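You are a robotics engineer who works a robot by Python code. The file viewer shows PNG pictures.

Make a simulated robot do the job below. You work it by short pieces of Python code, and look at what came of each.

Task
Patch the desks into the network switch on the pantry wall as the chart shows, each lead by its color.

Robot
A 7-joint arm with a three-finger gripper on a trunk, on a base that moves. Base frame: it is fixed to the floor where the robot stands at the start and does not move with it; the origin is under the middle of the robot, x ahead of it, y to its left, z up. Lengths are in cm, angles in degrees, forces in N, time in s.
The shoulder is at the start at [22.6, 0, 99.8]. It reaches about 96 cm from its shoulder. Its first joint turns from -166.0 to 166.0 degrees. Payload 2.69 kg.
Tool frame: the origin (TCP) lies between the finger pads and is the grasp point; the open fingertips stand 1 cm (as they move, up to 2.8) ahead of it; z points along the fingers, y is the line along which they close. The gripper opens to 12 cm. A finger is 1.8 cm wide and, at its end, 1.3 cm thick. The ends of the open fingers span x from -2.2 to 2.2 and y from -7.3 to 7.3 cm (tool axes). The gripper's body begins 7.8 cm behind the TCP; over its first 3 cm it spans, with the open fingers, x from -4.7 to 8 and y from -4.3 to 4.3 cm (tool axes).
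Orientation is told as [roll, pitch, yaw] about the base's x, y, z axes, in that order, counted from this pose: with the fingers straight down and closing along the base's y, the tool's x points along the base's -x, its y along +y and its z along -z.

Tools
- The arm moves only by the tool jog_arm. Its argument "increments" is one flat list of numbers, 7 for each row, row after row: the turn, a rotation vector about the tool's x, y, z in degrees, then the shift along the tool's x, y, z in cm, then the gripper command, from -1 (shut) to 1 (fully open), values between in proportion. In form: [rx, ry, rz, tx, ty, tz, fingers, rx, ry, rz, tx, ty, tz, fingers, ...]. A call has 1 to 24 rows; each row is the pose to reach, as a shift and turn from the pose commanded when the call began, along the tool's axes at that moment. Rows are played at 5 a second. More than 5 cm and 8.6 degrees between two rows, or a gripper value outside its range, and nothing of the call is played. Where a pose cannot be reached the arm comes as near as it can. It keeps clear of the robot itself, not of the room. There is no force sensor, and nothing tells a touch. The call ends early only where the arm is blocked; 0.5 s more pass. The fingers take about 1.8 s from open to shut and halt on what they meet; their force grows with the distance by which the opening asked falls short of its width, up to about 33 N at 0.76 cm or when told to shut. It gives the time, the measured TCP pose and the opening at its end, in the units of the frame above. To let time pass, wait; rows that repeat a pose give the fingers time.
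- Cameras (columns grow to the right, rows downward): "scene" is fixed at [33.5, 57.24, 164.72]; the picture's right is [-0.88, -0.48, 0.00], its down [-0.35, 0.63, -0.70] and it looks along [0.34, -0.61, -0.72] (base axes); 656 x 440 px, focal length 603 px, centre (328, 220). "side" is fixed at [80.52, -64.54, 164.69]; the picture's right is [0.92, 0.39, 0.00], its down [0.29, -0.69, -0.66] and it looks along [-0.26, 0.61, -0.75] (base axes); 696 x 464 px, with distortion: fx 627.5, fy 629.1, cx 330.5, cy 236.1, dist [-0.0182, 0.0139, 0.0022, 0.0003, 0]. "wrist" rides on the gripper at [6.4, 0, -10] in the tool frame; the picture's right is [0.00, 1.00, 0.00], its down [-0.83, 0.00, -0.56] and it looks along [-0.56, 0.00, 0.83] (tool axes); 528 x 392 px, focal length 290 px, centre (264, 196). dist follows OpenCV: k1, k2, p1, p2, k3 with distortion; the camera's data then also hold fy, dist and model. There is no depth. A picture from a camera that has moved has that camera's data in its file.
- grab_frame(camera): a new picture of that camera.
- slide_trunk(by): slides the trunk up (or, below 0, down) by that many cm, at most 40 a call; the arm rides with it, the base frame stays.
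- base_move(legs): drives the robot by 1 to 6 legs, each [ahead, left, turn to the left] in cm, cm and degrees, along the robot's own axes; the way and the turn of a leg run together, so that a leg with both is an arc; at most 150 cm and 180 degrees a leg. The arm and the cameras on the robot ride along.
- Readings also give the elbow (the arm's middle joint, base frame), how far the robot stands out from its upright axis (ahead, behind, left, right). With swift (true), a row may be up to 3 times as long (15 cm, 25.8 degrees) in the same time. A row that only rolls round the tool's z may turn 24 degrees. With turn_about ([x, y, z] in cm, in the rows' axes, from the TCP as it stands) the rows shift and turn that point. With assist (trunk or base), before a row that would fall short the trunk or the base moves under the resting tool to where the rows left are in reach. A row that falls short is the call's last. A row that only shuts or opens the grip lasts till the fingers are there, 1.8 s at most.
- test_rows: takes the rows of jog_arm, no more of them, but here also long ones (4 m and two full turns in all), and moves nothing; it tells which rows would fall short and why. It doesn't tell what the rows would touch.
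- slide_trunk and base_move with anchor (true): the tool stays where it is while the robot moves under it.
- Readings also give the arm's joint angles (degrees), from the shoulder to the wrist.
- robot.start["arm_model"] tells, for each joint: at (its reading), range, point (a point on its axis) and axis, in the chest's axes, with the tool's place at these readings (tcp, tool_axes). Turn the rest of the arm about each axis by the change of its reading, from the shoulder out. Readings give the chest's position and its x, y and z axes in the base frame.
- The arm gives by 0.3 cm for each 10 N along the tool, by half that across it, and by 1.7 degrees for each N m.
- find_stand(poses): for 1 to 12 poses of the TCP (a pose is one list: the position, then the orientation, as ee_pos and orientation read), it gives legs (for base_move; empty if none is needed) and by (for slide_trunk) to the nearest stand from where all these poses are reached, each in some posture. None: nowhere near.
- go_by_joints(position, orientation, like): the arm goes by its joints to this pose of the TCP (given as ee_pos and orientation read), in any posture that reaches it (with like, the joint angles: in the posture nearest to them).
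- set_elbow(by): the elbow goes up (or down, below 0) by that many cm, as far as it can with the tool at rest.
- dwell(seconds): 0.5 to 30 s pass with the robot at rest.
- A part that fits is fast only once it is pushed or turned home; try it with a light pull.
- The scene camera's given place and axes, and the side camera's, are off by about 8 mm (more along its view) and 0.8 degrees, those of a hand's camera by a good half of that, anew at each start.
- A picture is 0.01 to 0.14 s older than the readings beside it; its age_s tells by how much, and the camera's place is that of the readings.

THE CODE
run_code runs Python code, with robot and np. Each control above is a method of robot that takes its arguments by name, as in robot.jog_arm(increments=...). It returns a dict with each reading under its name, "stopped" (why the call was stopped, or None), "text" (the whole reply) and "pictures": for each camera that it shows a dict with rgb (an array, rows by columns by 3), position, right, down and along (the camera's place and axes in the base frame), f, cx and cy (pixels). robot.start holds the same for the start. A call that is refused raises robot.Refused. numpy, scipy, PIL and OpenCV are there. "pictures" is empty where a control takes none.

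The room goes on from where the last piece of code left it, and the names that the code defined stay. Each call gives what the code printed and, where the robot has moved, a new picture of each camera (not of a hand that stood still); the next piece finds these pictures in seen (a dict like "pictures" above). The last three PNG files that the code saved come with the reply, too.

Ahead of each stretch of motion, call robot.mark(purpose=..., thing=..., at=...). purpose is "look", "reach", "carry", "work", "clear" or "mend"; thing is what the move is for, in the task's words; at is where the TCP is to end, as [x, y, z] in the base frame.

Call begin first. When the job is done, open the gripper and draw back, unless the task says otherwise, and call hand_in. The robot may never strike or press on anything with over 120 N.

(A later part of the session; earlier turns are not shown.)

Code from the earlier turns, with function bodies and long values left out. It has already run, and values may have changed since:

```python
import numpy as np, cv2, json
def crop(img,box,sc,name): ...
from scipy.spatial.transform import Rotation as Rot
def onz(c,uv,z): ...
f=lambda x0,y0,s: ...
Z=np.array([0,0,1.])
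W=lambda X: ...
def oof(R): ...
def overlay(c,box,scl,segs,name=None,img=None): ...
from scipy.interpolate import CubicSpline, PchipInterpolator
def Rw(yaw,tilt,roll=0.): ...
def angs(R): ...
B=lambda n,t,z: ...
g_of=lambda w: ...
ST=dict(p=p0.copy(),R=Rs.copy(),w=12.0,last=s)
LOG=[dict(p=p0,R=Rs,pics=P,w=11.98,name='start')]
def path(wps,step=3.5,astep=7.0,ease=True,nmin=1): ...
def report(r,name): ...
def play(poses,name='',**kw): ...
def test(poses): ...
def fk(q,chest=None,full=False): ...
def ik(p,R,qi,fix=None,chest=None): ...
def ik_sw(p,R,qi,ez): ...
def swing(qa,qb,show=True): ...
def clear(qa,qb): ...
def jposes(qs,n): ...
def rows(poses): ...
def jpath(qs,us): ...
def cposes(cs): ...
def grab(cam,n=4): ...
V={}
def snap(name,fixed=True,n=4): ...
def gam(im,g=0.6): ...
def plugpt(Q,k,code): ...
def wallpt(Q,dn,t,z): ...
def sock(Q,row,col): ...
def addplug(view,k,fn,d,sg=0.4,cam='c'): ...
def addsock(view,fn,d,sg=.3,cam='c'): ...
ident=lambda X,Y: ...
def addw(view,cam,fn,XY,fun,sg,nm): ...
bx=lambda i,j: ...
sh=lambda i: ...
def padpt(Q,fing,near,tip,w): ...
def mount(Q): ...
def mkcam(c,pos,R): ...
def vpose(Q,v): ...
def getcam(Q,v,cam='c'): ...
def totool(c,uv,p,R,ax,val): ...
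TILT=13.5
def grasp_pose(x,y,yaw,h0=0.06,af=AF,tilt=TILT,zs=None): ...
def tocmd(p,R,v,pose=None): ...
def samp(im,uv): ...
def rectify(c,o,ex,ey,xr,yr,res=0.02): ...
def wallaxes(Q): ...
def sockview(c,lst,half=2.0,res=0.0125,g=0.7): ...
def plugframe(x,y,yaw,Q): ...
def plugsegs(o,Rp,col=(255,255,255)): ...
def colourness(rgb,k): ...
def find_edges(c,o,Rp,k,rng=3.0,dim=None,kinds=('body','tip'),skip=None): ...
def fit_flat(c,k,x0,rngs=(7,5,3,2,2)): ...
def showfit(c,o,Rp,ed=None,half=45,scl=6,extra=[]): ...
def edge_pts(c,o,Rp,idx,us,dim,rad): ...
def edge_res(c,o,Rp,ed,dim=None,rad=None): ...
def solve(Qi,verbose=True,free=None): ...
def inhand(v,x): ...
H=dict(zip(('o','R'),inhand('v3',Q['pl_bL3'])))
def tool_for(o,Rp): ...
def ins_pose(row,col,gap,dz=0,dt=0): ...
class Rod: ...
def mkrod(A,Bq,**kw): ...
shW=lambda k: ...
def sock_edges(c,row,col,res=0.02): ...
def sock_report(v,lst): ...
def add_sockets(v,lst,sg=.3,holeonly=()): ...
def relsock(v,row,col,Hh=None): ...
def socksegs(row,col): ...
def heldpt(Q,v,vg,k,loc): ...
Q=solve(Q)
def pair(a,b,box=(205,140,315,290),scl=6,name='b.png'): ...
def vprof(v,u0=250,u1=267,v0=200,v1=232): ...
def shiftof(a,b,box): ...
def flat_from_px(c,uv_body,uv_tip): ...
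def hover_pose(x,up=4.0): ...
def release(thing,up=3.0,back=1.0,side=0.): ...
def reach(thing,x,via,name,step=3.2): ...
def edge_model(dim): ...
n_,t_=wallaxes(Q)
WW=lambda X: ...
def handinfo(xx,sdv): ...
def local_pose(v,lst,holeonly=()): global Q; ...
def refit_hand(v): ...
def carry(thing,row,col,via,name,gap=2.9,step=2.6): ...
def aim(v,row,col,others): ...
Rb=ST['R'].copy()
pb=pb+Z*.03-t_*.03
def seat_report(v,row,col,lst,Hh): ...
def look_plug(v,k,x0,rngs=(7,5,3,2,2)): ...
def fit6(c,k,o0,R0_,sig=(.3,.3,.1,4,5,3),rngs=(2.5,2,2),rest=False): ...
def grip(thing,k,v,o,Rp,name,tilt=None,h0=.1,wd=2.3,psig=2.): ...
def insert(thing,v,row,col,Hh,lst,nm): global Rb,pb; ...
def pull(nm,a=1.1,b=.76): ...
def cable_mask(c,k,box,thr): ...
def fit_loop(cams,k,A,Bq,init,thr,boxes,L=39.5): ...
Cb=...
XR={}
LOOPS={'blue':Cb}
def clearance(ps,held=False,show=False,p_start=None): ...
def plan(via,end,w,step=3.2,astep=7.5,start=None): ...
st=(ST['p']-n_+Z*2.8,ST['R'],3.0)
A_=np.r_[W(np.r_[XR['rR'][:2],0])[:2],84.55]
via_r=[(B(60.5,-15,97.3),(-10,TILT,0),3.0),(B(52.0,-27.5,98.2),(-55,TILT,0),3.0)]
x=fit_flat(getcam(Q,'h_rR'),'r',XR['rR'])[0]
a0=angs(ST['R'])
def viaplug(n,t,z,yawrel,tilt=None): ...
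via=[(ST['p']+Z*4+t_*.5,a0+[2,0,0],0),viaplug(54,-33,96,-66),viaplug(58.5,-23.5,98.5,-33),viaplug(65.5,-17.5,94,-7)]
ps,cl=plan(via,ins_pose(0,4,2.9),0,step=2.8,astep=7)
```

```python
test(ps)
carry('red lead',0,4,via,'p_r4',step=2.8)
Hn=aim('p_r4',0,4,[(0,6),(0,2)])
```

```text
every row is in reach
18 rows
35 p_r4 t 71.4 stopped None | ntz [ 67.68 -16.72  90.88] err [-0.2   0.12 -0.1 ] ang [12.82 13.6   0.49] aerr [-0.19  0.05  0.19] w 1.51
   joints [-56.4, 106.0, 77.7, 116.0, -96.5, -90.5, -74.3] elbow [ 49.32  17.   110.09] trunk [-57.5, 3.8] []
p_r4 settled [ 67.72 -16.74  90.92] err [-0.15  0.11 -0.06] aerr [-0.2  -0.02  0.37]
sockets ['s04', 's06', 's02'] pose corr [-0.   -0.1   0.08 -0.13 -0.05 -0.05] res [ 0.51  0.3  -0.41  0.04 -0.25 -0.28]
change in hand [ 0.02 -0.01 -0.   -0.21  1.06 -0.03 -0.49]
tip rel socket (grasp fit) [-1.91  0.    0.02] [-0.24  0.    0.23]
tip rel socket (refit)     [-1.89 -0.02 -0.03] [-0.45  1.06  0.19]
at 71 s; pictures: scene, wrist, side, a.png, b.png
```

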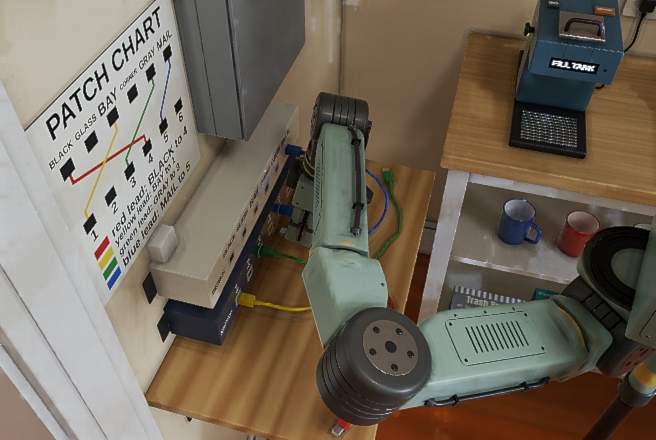

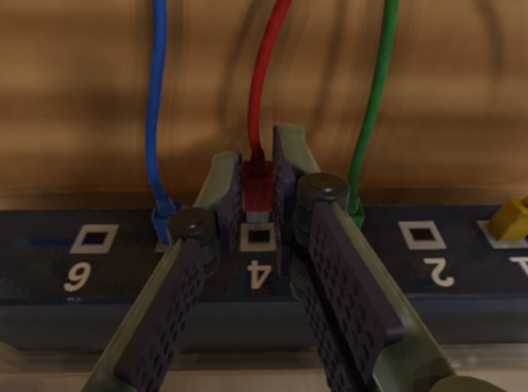

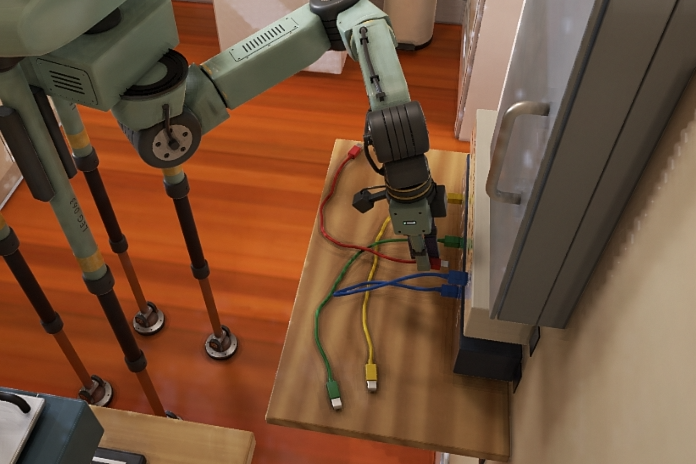

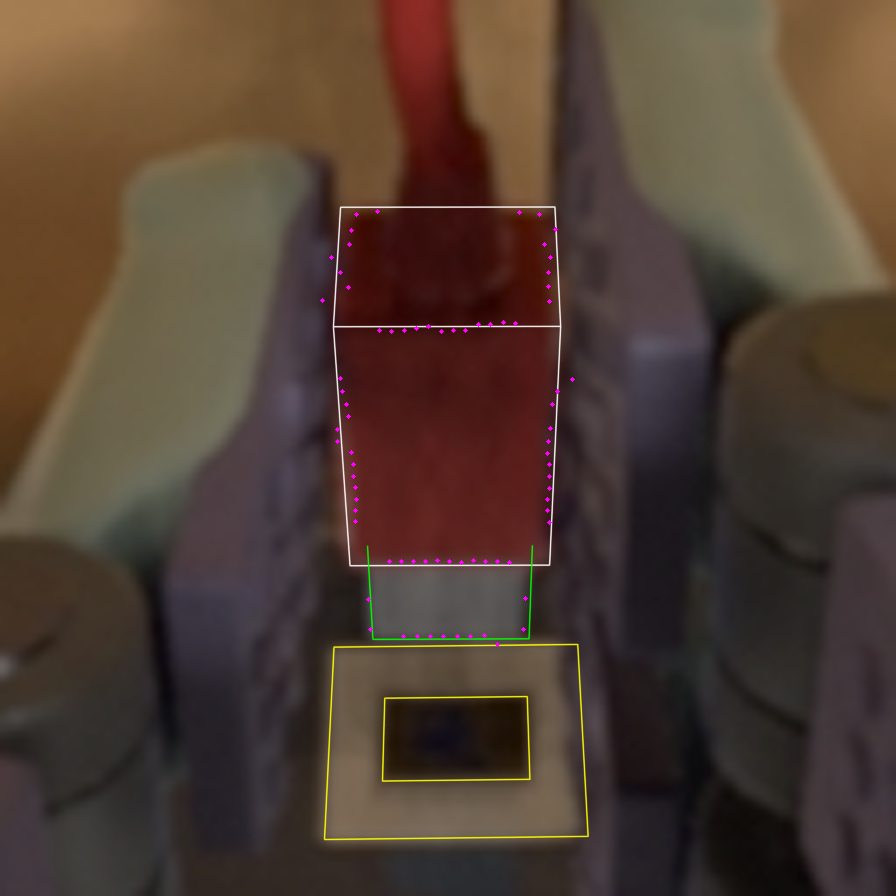

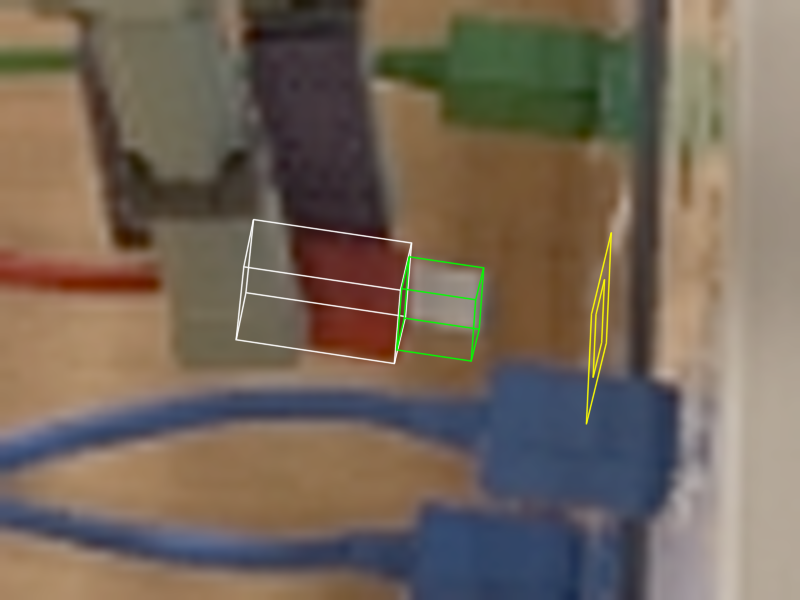

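```python
def insert(thing,v,row,col,Hh,lst,nm):
    global pb,Rb
    e=(relsock(v,row,col)[0]+relsock(v,row,col,Hh)[0])/2
    off=vpose(Q,v)[0]-V[v]['cp'];lag=np.clip(off@n_+.13,-.05,.25)
    pb=ST['p']-n_*(e[0]-lag)-t_*e[1]-Z*e[2];Rb=ST['R'].copy();print('e',e,'offset',WW(off)+[Q['wall'][1],0,0])
    robot.mark(purpose="work",thing=thing,at=[float(z) for z in pb+n_*1.17])
    r=play([(pb+n_*x,Rb,0) for x in(-1.05,-.45,-.05,.35,.75,1.2,1.52)],'press '+nm);snap('f_'+nm,False)
    seat_report('f_'+nm,row,col,lst,Hh);dep=relsock('f_'+nm,row,col,Hh)[0][0]
    if r['stopped'] is None and dep>0.92: pull(nm,1.1,.78);seat_report('u_'+nm,row,col,lst,Hh)
    else: pair(v,'f_'+nm)
insert('red lead','p_r4',0,4,Hn,[(0,6),(0,2)],'r4')
crop(V['u_r4']['side']['rgb'],(300,125,420,265),8,'a.png')
```

```text
e [-1.9  -0.01 -0.  ] offset [-0.18  0.01  0.02]
36 press r4 t 73.1 stopped None | ntz [ 70.65 -16.72  91.02] err [-0.6   0.08  0.04] ang [13.38 12.9   0.78] aerr [ 0.37 -0.65  0.48] w 1.51
   joints [-53.9, 105.9, 79.6, 109.5, -96.2, -90.6, -70.6] elbow [ 49.93  15.67 110.03] trunk [-57.5, 3.8] []
f_r4 settled [ 70.57 -16.86  91.09] err [-0.68 -0.06  0.1 ] aerr [ 0.28 -0.79  0.43]
sockets ['s06', 's02'] pose corr [ 0.08  0.06  0.    0.03 -0.   -0.  ] res [ 0.1   0.   -0.04  0.08]
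f_r4 tip rel socket [1.03 0.02 0.  ] [0.08 1.84 0.42]
37 pull r4 t 73.7 stopped None | ntz [ 70.61 -16.73  90.97] err [ 0.1   0.09 -0.01] ang [13.56 13.6   0.68] aerr [0.56 0.05 0.38] w 1.51
   joints [-54.3, 105.9, 79.3, 110.6, -95.5, -90.3, -71.4] elbow [ 50.1   15.63 110.24] trunk [-57.5, 3.8] []
u_r4 settled [ 70.62 -16.66  91.1 ] err [0.11 0.15 0.12] aerr [ 0.46 -0.03  0.52]
face shift [0.08 0.35] plug shift [-0.01 -0.05]
[(np.float64(211.86), np.float64(9.2)), (np.float64(216.94), np.float64(4.6)), (np.float64(219.26), np.float64(17.3)), (np.float64(229.14), np.float64(11.9))] [(np.float64(211.88), np.float64(9.3)), (np.float64(217.02), np.float64(4.7)), (np.float64(219.32), np.float64(15.5)), (np.float64(229.44), np.float64(13.4))]
sockets ['s06', 's02'] pose corr [ 0.04 -0.17 -0.06 -0.09 -0.01 -0.01] res [-0.08  0.08 -0.16 -0.14]
u_r4 tip rel socket [1.03 0.02 0.01] [0.25 1.1  0.39]
at 74 s; pictures: scene, wrist, side, b.png, a.png
```

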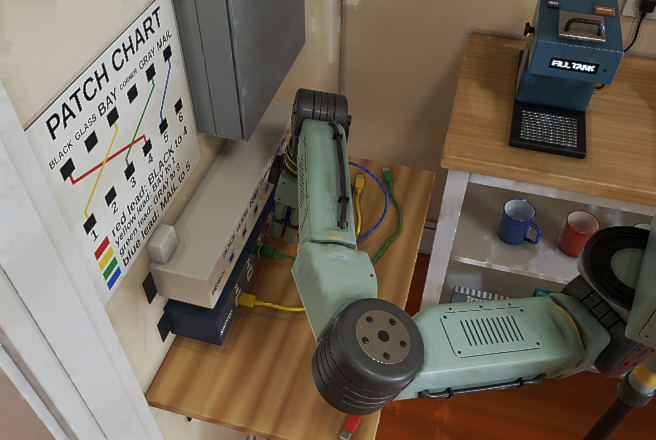

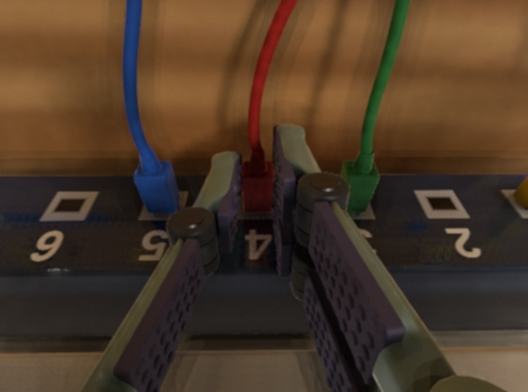

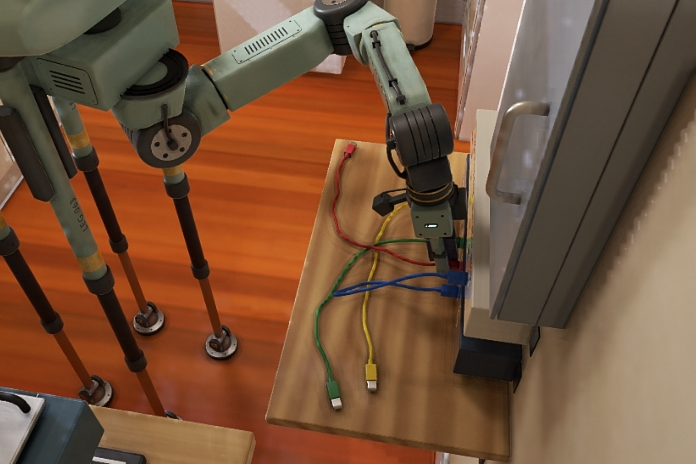

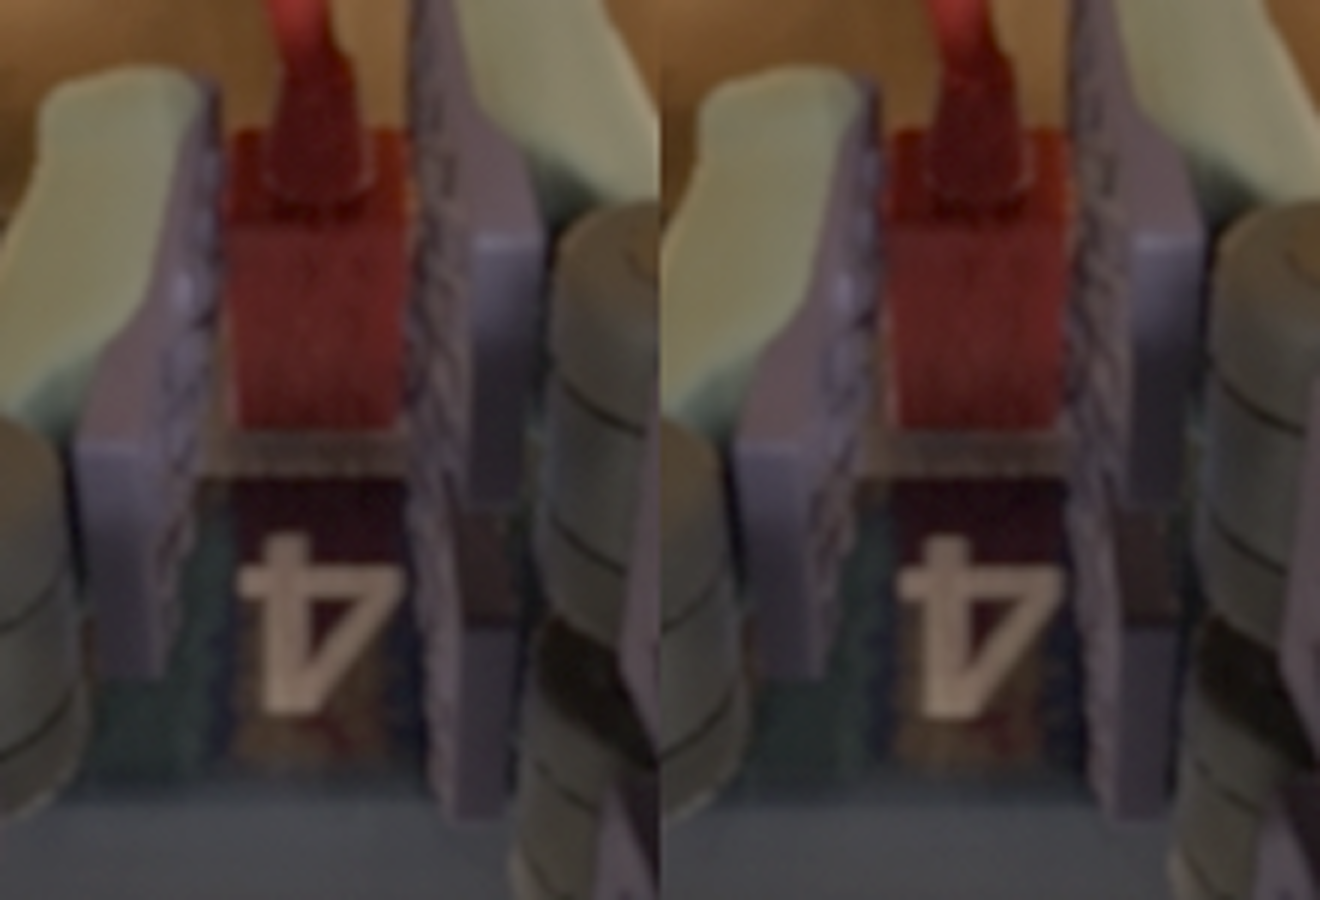

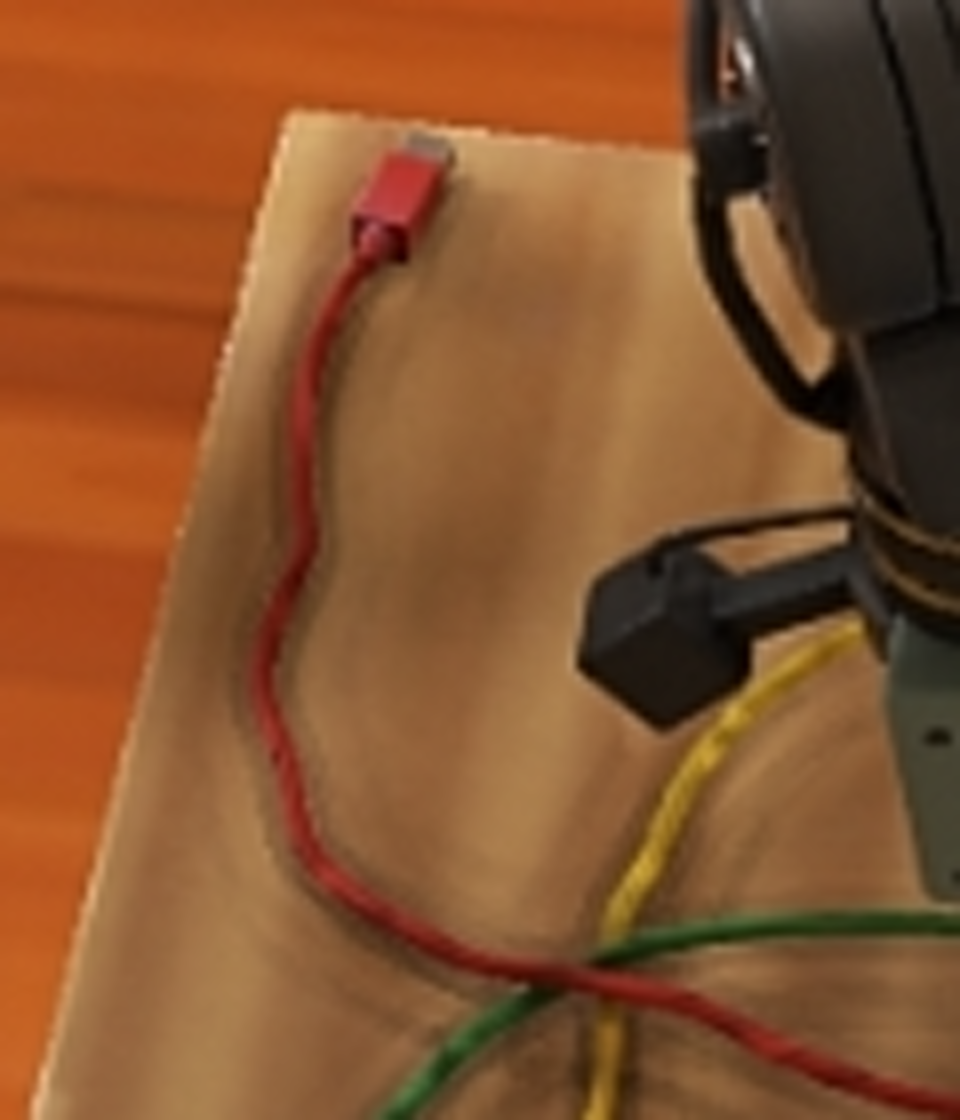

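```python
cs=getcam(Q,'u_r4','side');g=f(300,125,8)
x=fit_flat(cs,'r',flat_from_px(cs,g(398,190),g(431,148)),(2,2,2))[0];print(W(np.r_[x[:2],0]),x[2]);XR['rL']=x
via_r=[(B(61,-5,95.5),(45,TILT,0),3.0)]
st=(ST['p']-n_+Z*2.8,ST['R'],3.0)
ps,cl=plan(via_r,hover_pose(x),3.0,start=st);print(len(ps),cl)
test([st]+ps+[(*hover_pose(x,0),3)])
release('red lead',up=2.8)
d=reach('red lead',x,via_r,'h_rL')
oP,RP=look_plug('h_rL','r',x,(10,7,5,3,2,2))
```

```text
[52.19 12.65  0.  ] 88.62896508548252
12 {'blue': (3.2, 'fing', 0)}
every row is in reach
38 release t 75.0 stopped None | ntz [ 69.35 -16.74  93.92] err [-0.16  0.09  0.14] ang [13.15 13.6   0.19] aerr [ 0.14  0.05 -0.11] w 3.01
   joints [-55.0, 107.2, 75.6, 110.7, -98.4, -92.7, -71.3] elbow [ 49.54  15.9  111.31] trunk [-57.5, 3.8] []
12 rows
39 h_rL t 77.9 stopped None | ntz [51.16  9.63 91.19] err [-0.33 -0.13 -0.13] ang [88.65 13.3  -0.19] aerr [ 0.03 -0.2  -0.19] w 3.01
   joints [-105.1, 107.1, 67.9, 137.7, -106.5, -98.8, -124.0] elbow [ 23.55  29.3  111.51] trunk [-57.5, 3.8] []
h_rL settled [51.33  9.63 91.17] err [-0.16 -0.13 -0.15] aerr [-0.02 -0.3  -0.11]
flat [48.18 23.43 90.49] moved [-0.12 -0.05  1.86] 6dof [ 0.01 -0.01 -0.01  0.3  -0.92 -0.   -0.14] +- [0.05 0.02 0.06 0.63 0.98 2.   0.2 ] ntz [52.07 12.63 84.66] [90.78 -0.92 -0.  ]
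at 78 s; pictures: scene, wrist, side, a.png
```

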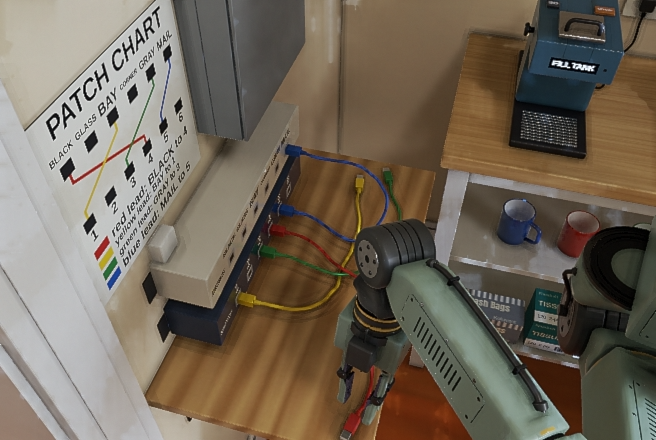

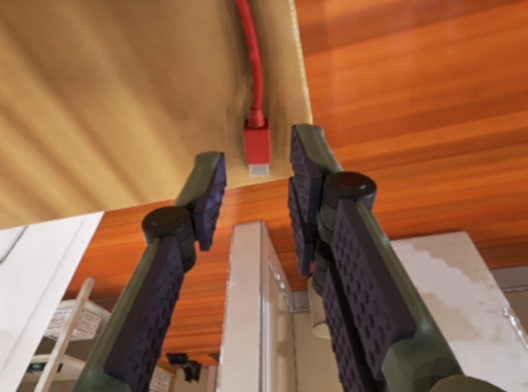

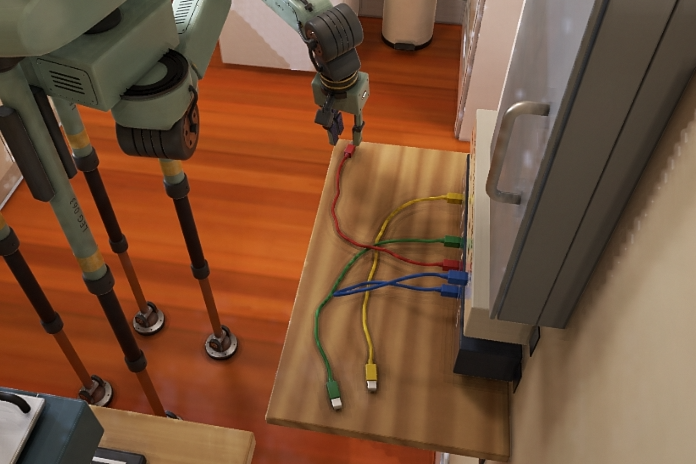

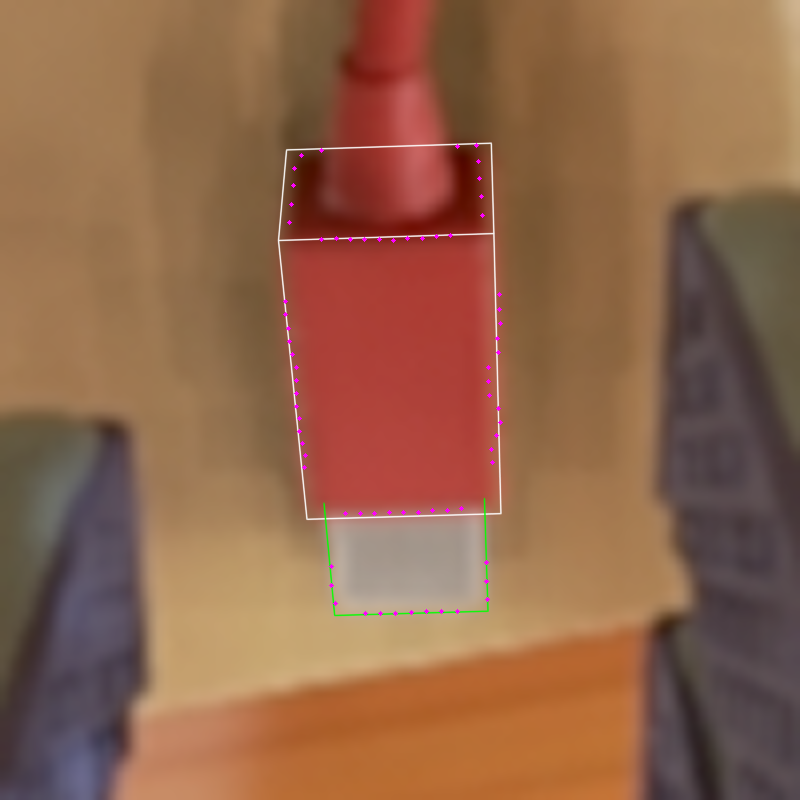

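```python
x=fit_flat(getcam(Q,'h_rL'),'r',XR['rL'],(10,7,5,3,2,2))[0]
grip('red lead','r','h_rL',*plugframe(*x,Q),'g_rL',wd=2.4,psig=1.)
import shutil;shutil.copy('a.png','c.png')
def grip_ok():
    Rt=H['R'].T;s_=Rt@(H['o']-[0,0,2.72]);return 1.4<LOG[-1]['w']<1.62 and 2.2<s_[0]<2.65 and -.3<s_[2]<.4
assert grip_ok()
H['R']=Rw(angs(H['R'].T)[0]*.5,(13.5+angs(H['R'].T)[1])/2,.3).T
a0=angs(ST['R'])
via=[(ST['p']+Z*3+n_*.8-t_*.5,a0+[-5,0,0],0),viaplug(60,6,94.5,42),viaplug(67,0,97.8,10)]
ps,cl=plan(via,ins_pose(1,1,2.9),0,step=2.8,astep=7);test(ps+[(*ins_pose(1,1,0),0)])
carry('red lead',1,1,via,'p_r1',step=2.8)
Hn=aim('p_r1',1,1,[(1,3),(1,4),(0,2)])
```

```text
40 g_rL t 80.0 stopped None | ntz [51.31  9.64 87.49] err [-0.3  -0.21  0.02] ang [90.55 13.7   0.19] aerr [ 0.04 -0.1   0.09] w 1.51
   joints [-104.1, 105.9, 74.9, 139.7, -100.8, -95.7, -127.5] elbow [ 24.3   29.58 110.78] trunk [-57.5, 3.8] []
g_rL settled [51.5   9.77 87.5 ] err [-0.11 -0.08  0.03] aerr [-0.   -0.18  0.16]
fit [ 0.07  0.02  0.   -0.07 -0.67  0.15 -0.1 ] +- [0.06 0.01 0.05 0.53 0.6  0.48 0.21]
in hand [-2.23  0.03  3.46] tool angles in plug frame [ 0.07 12.83  0.15] shoulder from tip centre [ 2.34  0.04 -0.22]
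every row is in reach
13 rows
41 p_r1 t 83.0 stopped None | ntz [ 67.82  -1.77 100.88] err [ 0.03  0.04 -0.06] ang [12.9 13.   0. ] aerr [-0.06 -0.17 -0.3 ] w 1.51
   joints [-74.6, 104.9, 62.8, 110.2, -103.6, -101.5, -53.3] elbow [ 40.9   24.32 110.66] trunk [-57.5, 3.8] []
p_r1 settled [ 67.79  -1.87 101.01] err [-0.   -0.06  0.08] aerr [-0.11 -0.16 -0.16]
sockets ['s11', 's13', 's14', 's02'] pose corr [-0.03  0.14 -0.01  0.08 -0.11 -0.09] res [-0.11 -0.03  0.89 -0.56 -0.85  0.05  0.4   0.74]
change in hand [ 0.01  0.01 -0.01  0.09  0.2   0.14 -0.42]
tip rel socket (grasp fit) [-1.73  0.06  0.07] [-0.2   0.04 -0.11]
tip rel socket (refit)     [-1.72  0.08  0.04] [-0.11  0.24  0.03]
at 83 s; pictures: scene, wrist, side, c.png, a.png, b.png
```

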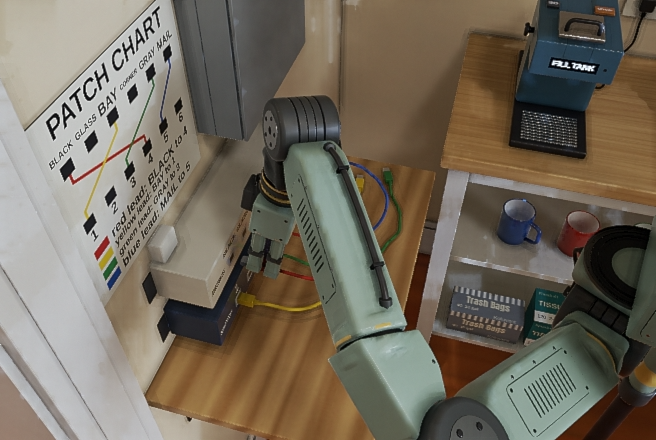

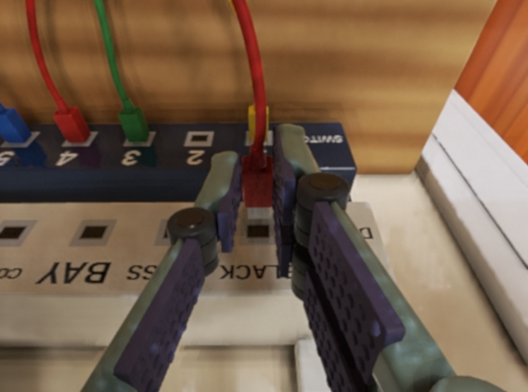

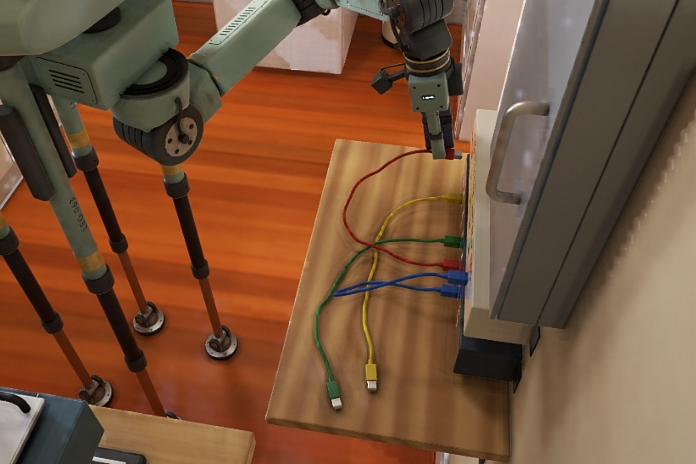

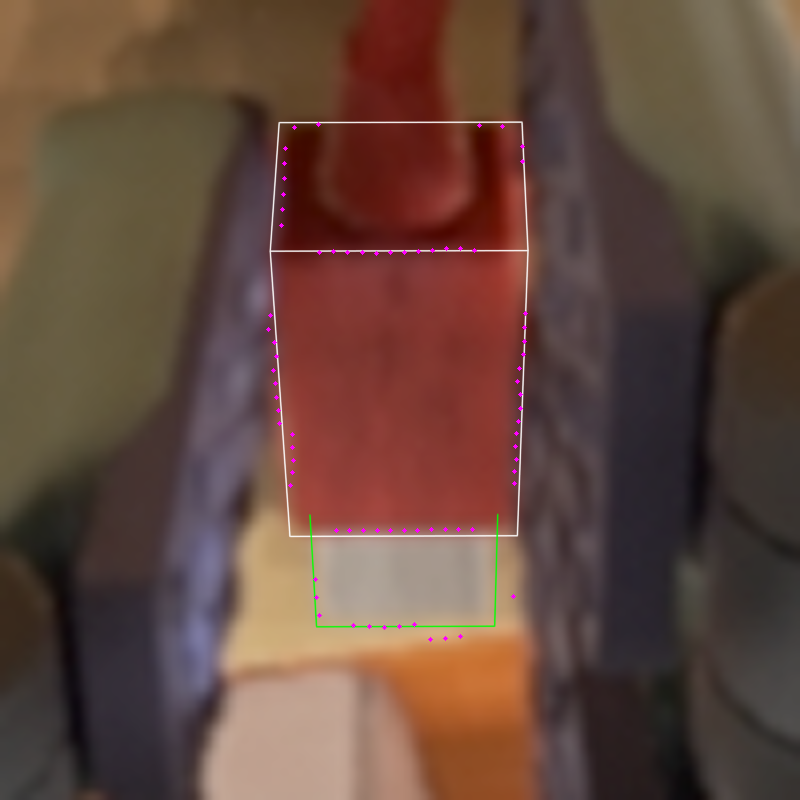

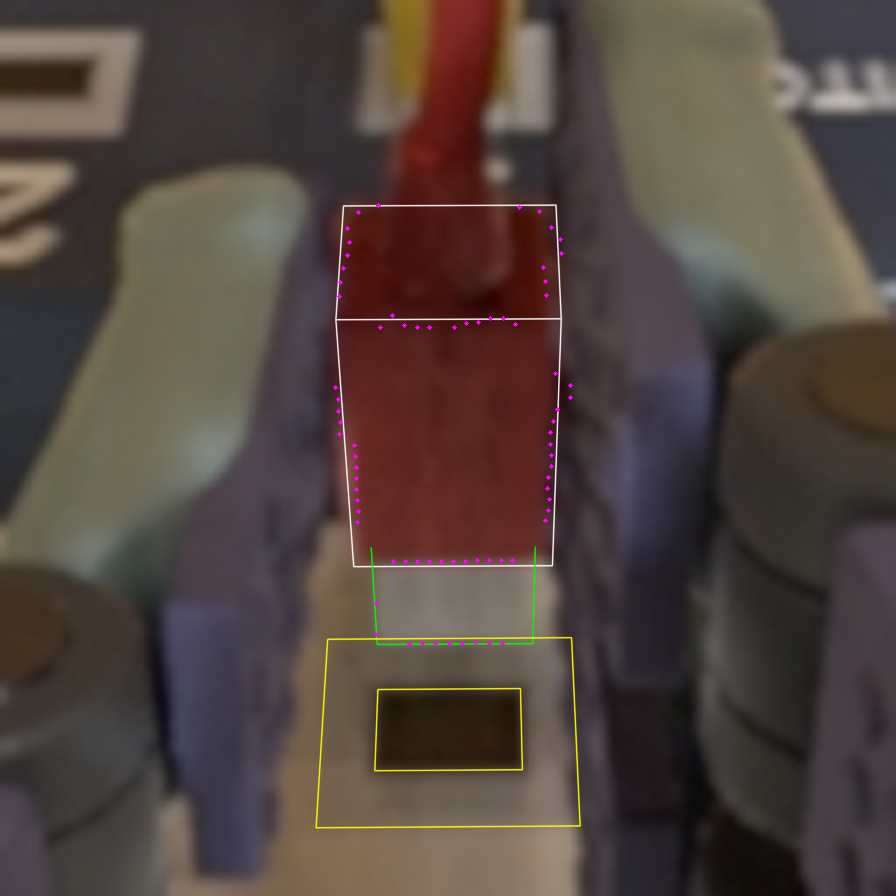

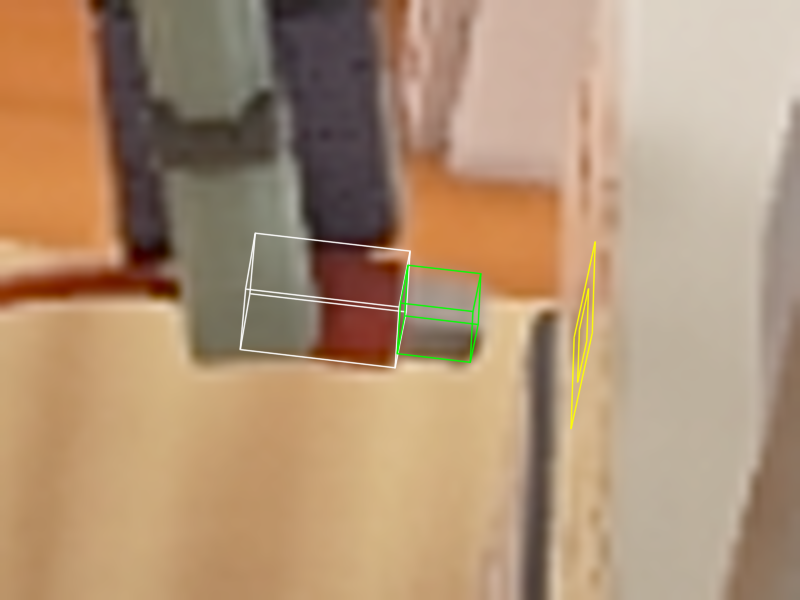

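```python
insert('red lead','p_r1',1,1,Hn,[(1,3),(1,2),(0,2)],'r1')
```

```text
e [-1.73  0.07  0.05] offset [0.01 0.08 0.07]
42 press r1 t 84.7 stopped None | ntz [ 70.52  -1.82 100.85] err [-0.65  0.03 -0.03] ang [13.19 12.7   0.39] aerr [ 0.22 -0.47  0.09] w 1.51
   joints [-71.2, 105.7, 65.6, 104.5, -101.9, -101.1, -50.8] elbow [ 42.55  22.81 110.87] trunk [-57.5, 3.8] []
f_r1 settled [ 70.64  -1.84 100.97] err [-0.53  0.    0.09] aerr [ 0.07 -0.52  0.25]
sockets ['s13', 's12', 's02'] pose corr [ 0.01  0.05  0.03  0.   -0.08 -0.01] res [-0.34  0.03  0.36 -0.26  0.06  0.39]
f_r1 tip rel socket [1.12 0.01 0.01] [0.16 0.64 0.38]
43 pull r1 t 85.4 stopped None | ntz [ 70.55  -1.85 100.87] err [ 0.13 -0.   -0.01] ang [13.19 13.7   0.39] aerr [0.23 0.53 0.09] w 1.51
   joints [-71.9, 105.5, 65.0, 105.8, -101.4, -100.5, -51.4] elbow [ 42.36  23.13 111.17] trunk [-57.5, 3.8] []
u_r1 settled [ 70.52  -1.9  100.87] err [ 0.09 -0.05 -0.02] aerr [0.18 0.4  0.11]
face shift [-0.03  0.78] plug shift [ 0.01 -0.02]
[(np.float64(205.68), np.float64(5.7)), (np.float64(207.72), np.float64(14.3)), (np.float64(214.06), np.float64(10.0)), (np.float64(218.06), np.float64(4.4)), (np.float64(223.42), np.float64(4.1))] [(np.float64(205.7), np.float64(5.6)), (np.float64(207.74), np.float64(18.6)), (np.float64(214.84), np.float64(10.8)), (np.float64(223.66), np.float64(5.0))]
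sockets ['s13', 's12', 's02'] pose corr [ 0.07  0.12  0.06  0.08 -0.08 -0.03] res [-0.26 -0.37  0.26  0.25  0.2   0.39]
u_r1 tip rel socket [1.12 0.01 0.01] [ 0.24 -0.29  0.3 ]
at 85 s; pictures: scene, wrist, side, b.png
```

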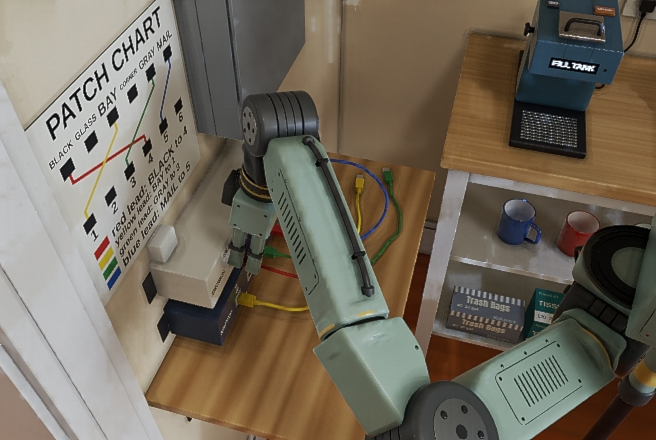

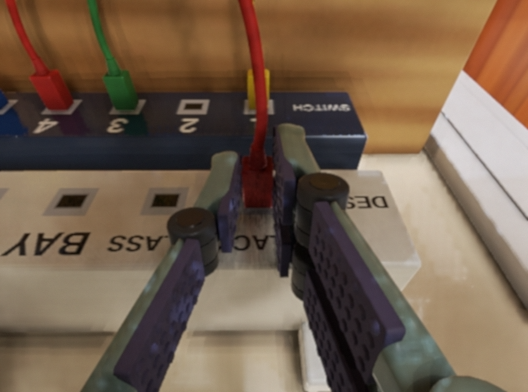

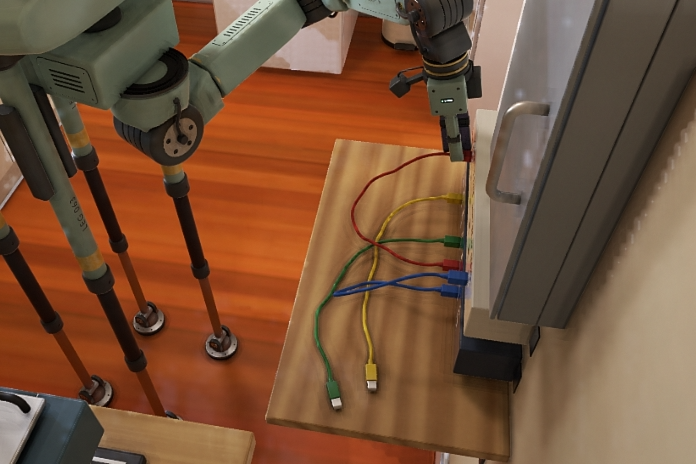

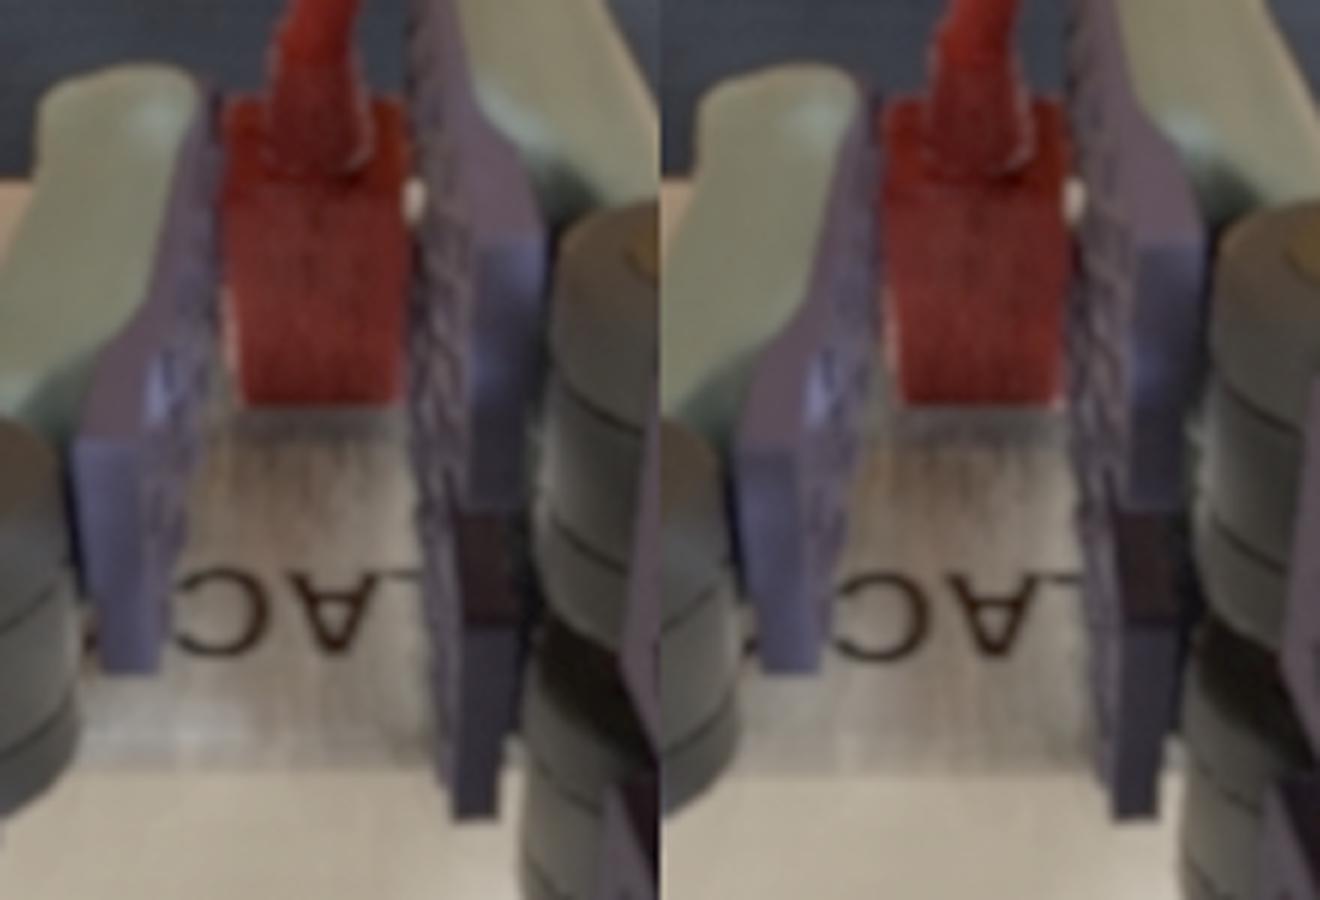

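```python
cs=getcam(Q,'u_r1','side');cc=getcam(Q,'u_r1','scene');cc2=getcam(Q,'h_rL','scene')
for k,uv in dict(gR=((333.5,387),(337,402)),yR=((371.3,371),(372,385))).items():
    XR[k]=fit_flat(cs,k[0],flat_from_px(cs,*uv),(2,2,2))[0];print(k,W(np.r_[XR[k][:2],0]),XR[k][2])
Cb=fit_loop([cs,cc2],'b',sock(Q,0,5)-n_*2.5,sock(Q,1,6)-n_*2.5,[B(64,-21.6,87.7),B(58,-22.5,87.5),B(55.7,-27,90.8),B(58.5,-28.5,94.6),B(64.5,-27.8,97)],.1,[(320,260,450,305),(280,145,395,250)])
print(np.array([W(x) for x in Cb[::4]]));LOOPS['blue']=Cb
# red loop: one camera plus a height guess
uvs=[(438,264.5),(400,258),(372,243),(355,226),(352,208),(364,187),(390,171),(415,158),(445,153)];zs_=[88.2,87.7,87.8,88.5,90,92.5,95,97,98]
Cr=np.array([onz(cs,uv,z) for uv,z in zip(uvs,zs_)]);Cr=CubicSpline(np.arange(9),Cr)(np.linspace(0,8,41));LOOPS['red']=Cr;print(np.array([W(x) for x in Cr[::5]]))
st=(ST['p']-n_+Z*2.8,ST['R'],3.0)
via_g=[(B(62,-15,103),(-15,TILT,0),3.0),(B(57.3,-31,100),(-52,TILT,0),3.0)]
ps,cl=plan(via_g,hover_pose(XR['gR']),3.0,start=st);print(len(ps),cl)
for k in('gR','yR'):
    gp_=hover_pose(XR[k],0);print(k,'at grasp',clearance([(gp_[0],gp_[1],2.3)],p_start=(*hover_pose(XR[k]),3)))
overlay(cs,(310,140,480,320),5,[(Cb,(255,255,255)),(Cr,(255,255,0))],'a.png');overlay(cc2,(270,135,420,260),6,[(Cb,(255,255,255))],'b.png')
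```

```text
gR [ 58.26 -40.45   0.  ] -53.789078354518466
yR [ 62.84 -36.87   0.  ] -67.29600593130476
[[ 71.37 -21.77  88.35]
 [ 67.53 -21.72  88.15]
 [ 63.97 -20.9   86.79]
 [ 60.45 -20.47  85.96]
 [ 57.11 -23.28  87.22]
 [ 55.57 -26.67  89.96]
 [ 57.03 -28.14  93.27]
 [ 60.29 -28.29  95.71]
 [ 63.97 -27.95  96.85]
 [ 67.59 -27.02  97.9 ]
 [ 71.42 -26.8   98.08]]
[[ 70.42 -16.75  88.2 ]
 [ 64.39 -16.1   87.7 ]
 [ 59.56 -13.86  87.8 ]
 [ 56.34 -11.31  88.5 ]
 [ 55.39  -8.76  90.  ]
 [ 56.91  -6.03  92.5 ]
 [ 60.85  -4.11  95.  ]
 [ 64.61  -2.47  97.  ]
 [ 69.28  -1.53  98.  ]]
15 {'blue': (1.1, 'fing', 10), 'red': (2.3, 'fing', 0)}
gR at grasp {'blue': (2.2, 'cam', 0), 'red': (15.7, 'cam', 0)}
yR at grasp {'blue': (0.4, 'body', 0), 'red': (9.9, 'cam', 0)}
at 85 s; pictures: a.png, b.png
```

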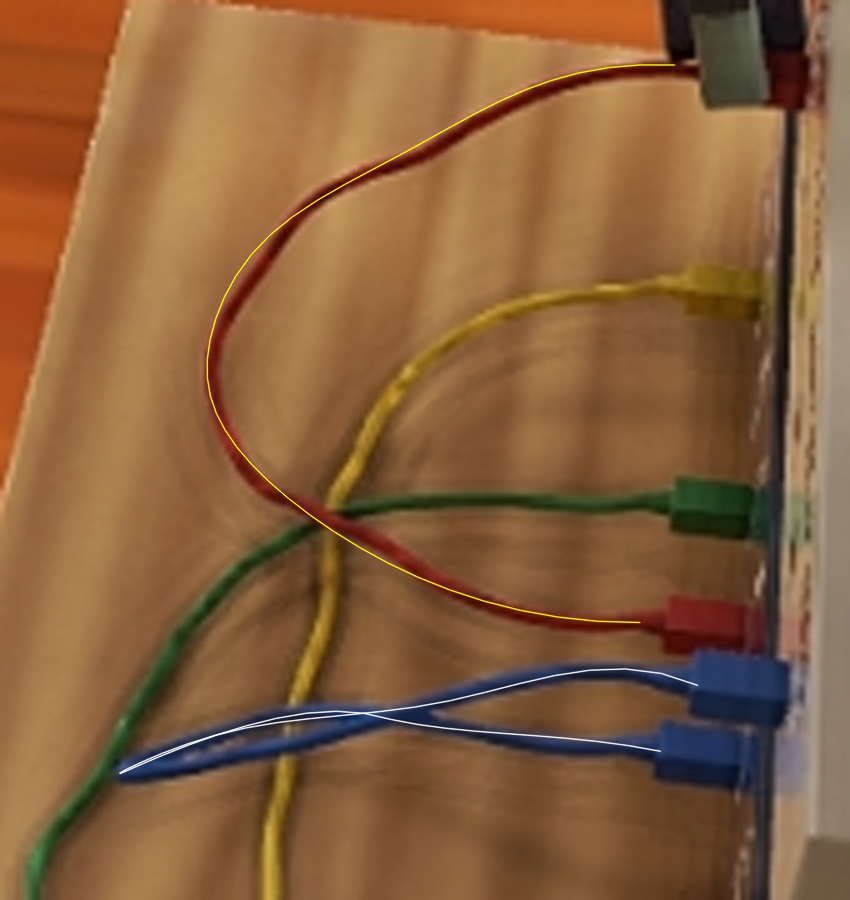

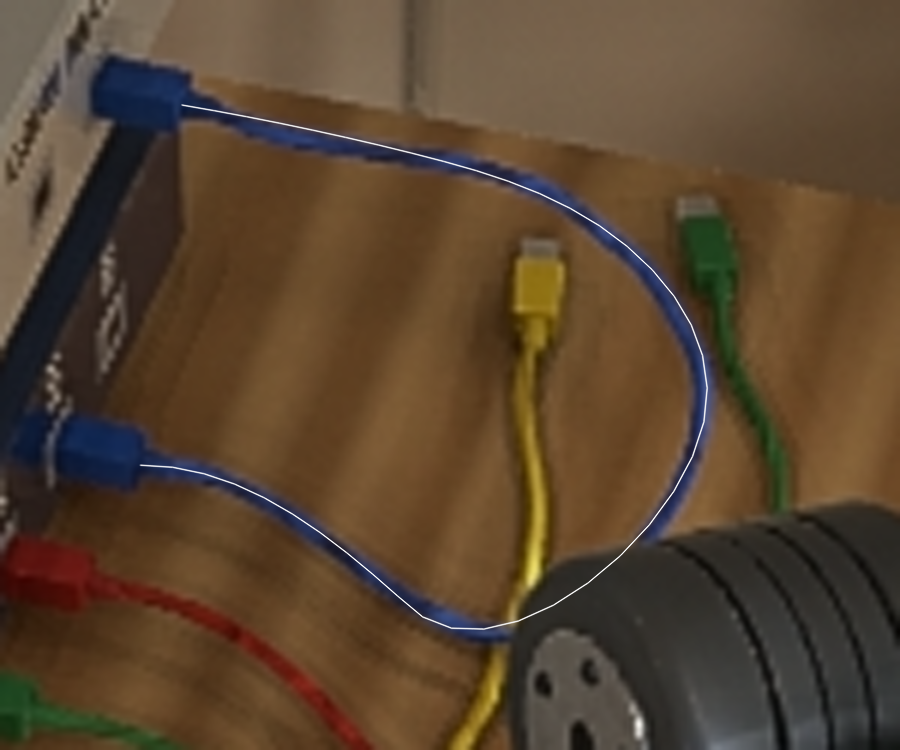

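```python
via_g=[(B(62,-15,103.3),(-15,TILT,0),3.0),(B(57.1,-31,101),(-48,TILT,0),3.0)]
ps,cl=plan(via_g,hover_pose(XR['gR']),3.0,start=st);print(len(ps),cl);test([st]+ps)
release('red lead',up=2.8)
d=reach('green lead',XR['gR'],via_g,'h_gR')
oP,RP=look_plug('h_gR','g',XR['gR'],(10,7,5,3,2,2))
```

```text
15 {'blue': (1.9, 'fing', 10), 'red': (2.3, 'fing', 0)}
every row is in reach
44 release t 86.8 stopped None | ntz [ 69.36  -1.59 103.52] err [-0.06  0.27 -0.16] ang [13.25 13.1   0.19] aerr [ 0.28 -0.07 -0.11] w 3.03
   joints [-72.5, 107.7, 62.3, 104.5, -104.5, -102.7, -51.2] elbow [ 41.64  22.91 112.58] trunk [-57.5, 3.8] []
15 rows
45 h_gR t 90.2 stopped None | ntz [ 57.06 -37.66  91.39] err [0.   0.07 0.07] ang [-53.85  13.4   -0.19] aerr [-0.06 -0.1  -0.19] w 3.03
   joints [-30.7, 102.0, 75.5, 113.4, -100.0, -86.6, -31.5] elbow [ 56.28   2.79 108.12] trunk [-57.5, 3.8] []
h_gR settled [ 56.98 -37.71  91.44] err [-0.07  0.03  0.12] aerr [ 0.09 -0.24 -0.02]
flat [ 65.45 -27.17 -54.28] moved [-0.09 -0.06 -0.49] 6dof [ 0.01  0.   -0.02 -0.06 -0.83 -0.   -0.14] +- [0.05 0.02 0.06 0.61 1.06 1.92 0.19] ntz [ 58.16 -40.5   84.66] [-54.34  -0.83  -0.  ]
at 90 s; pictures: scene, wrist, side, a.png
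```

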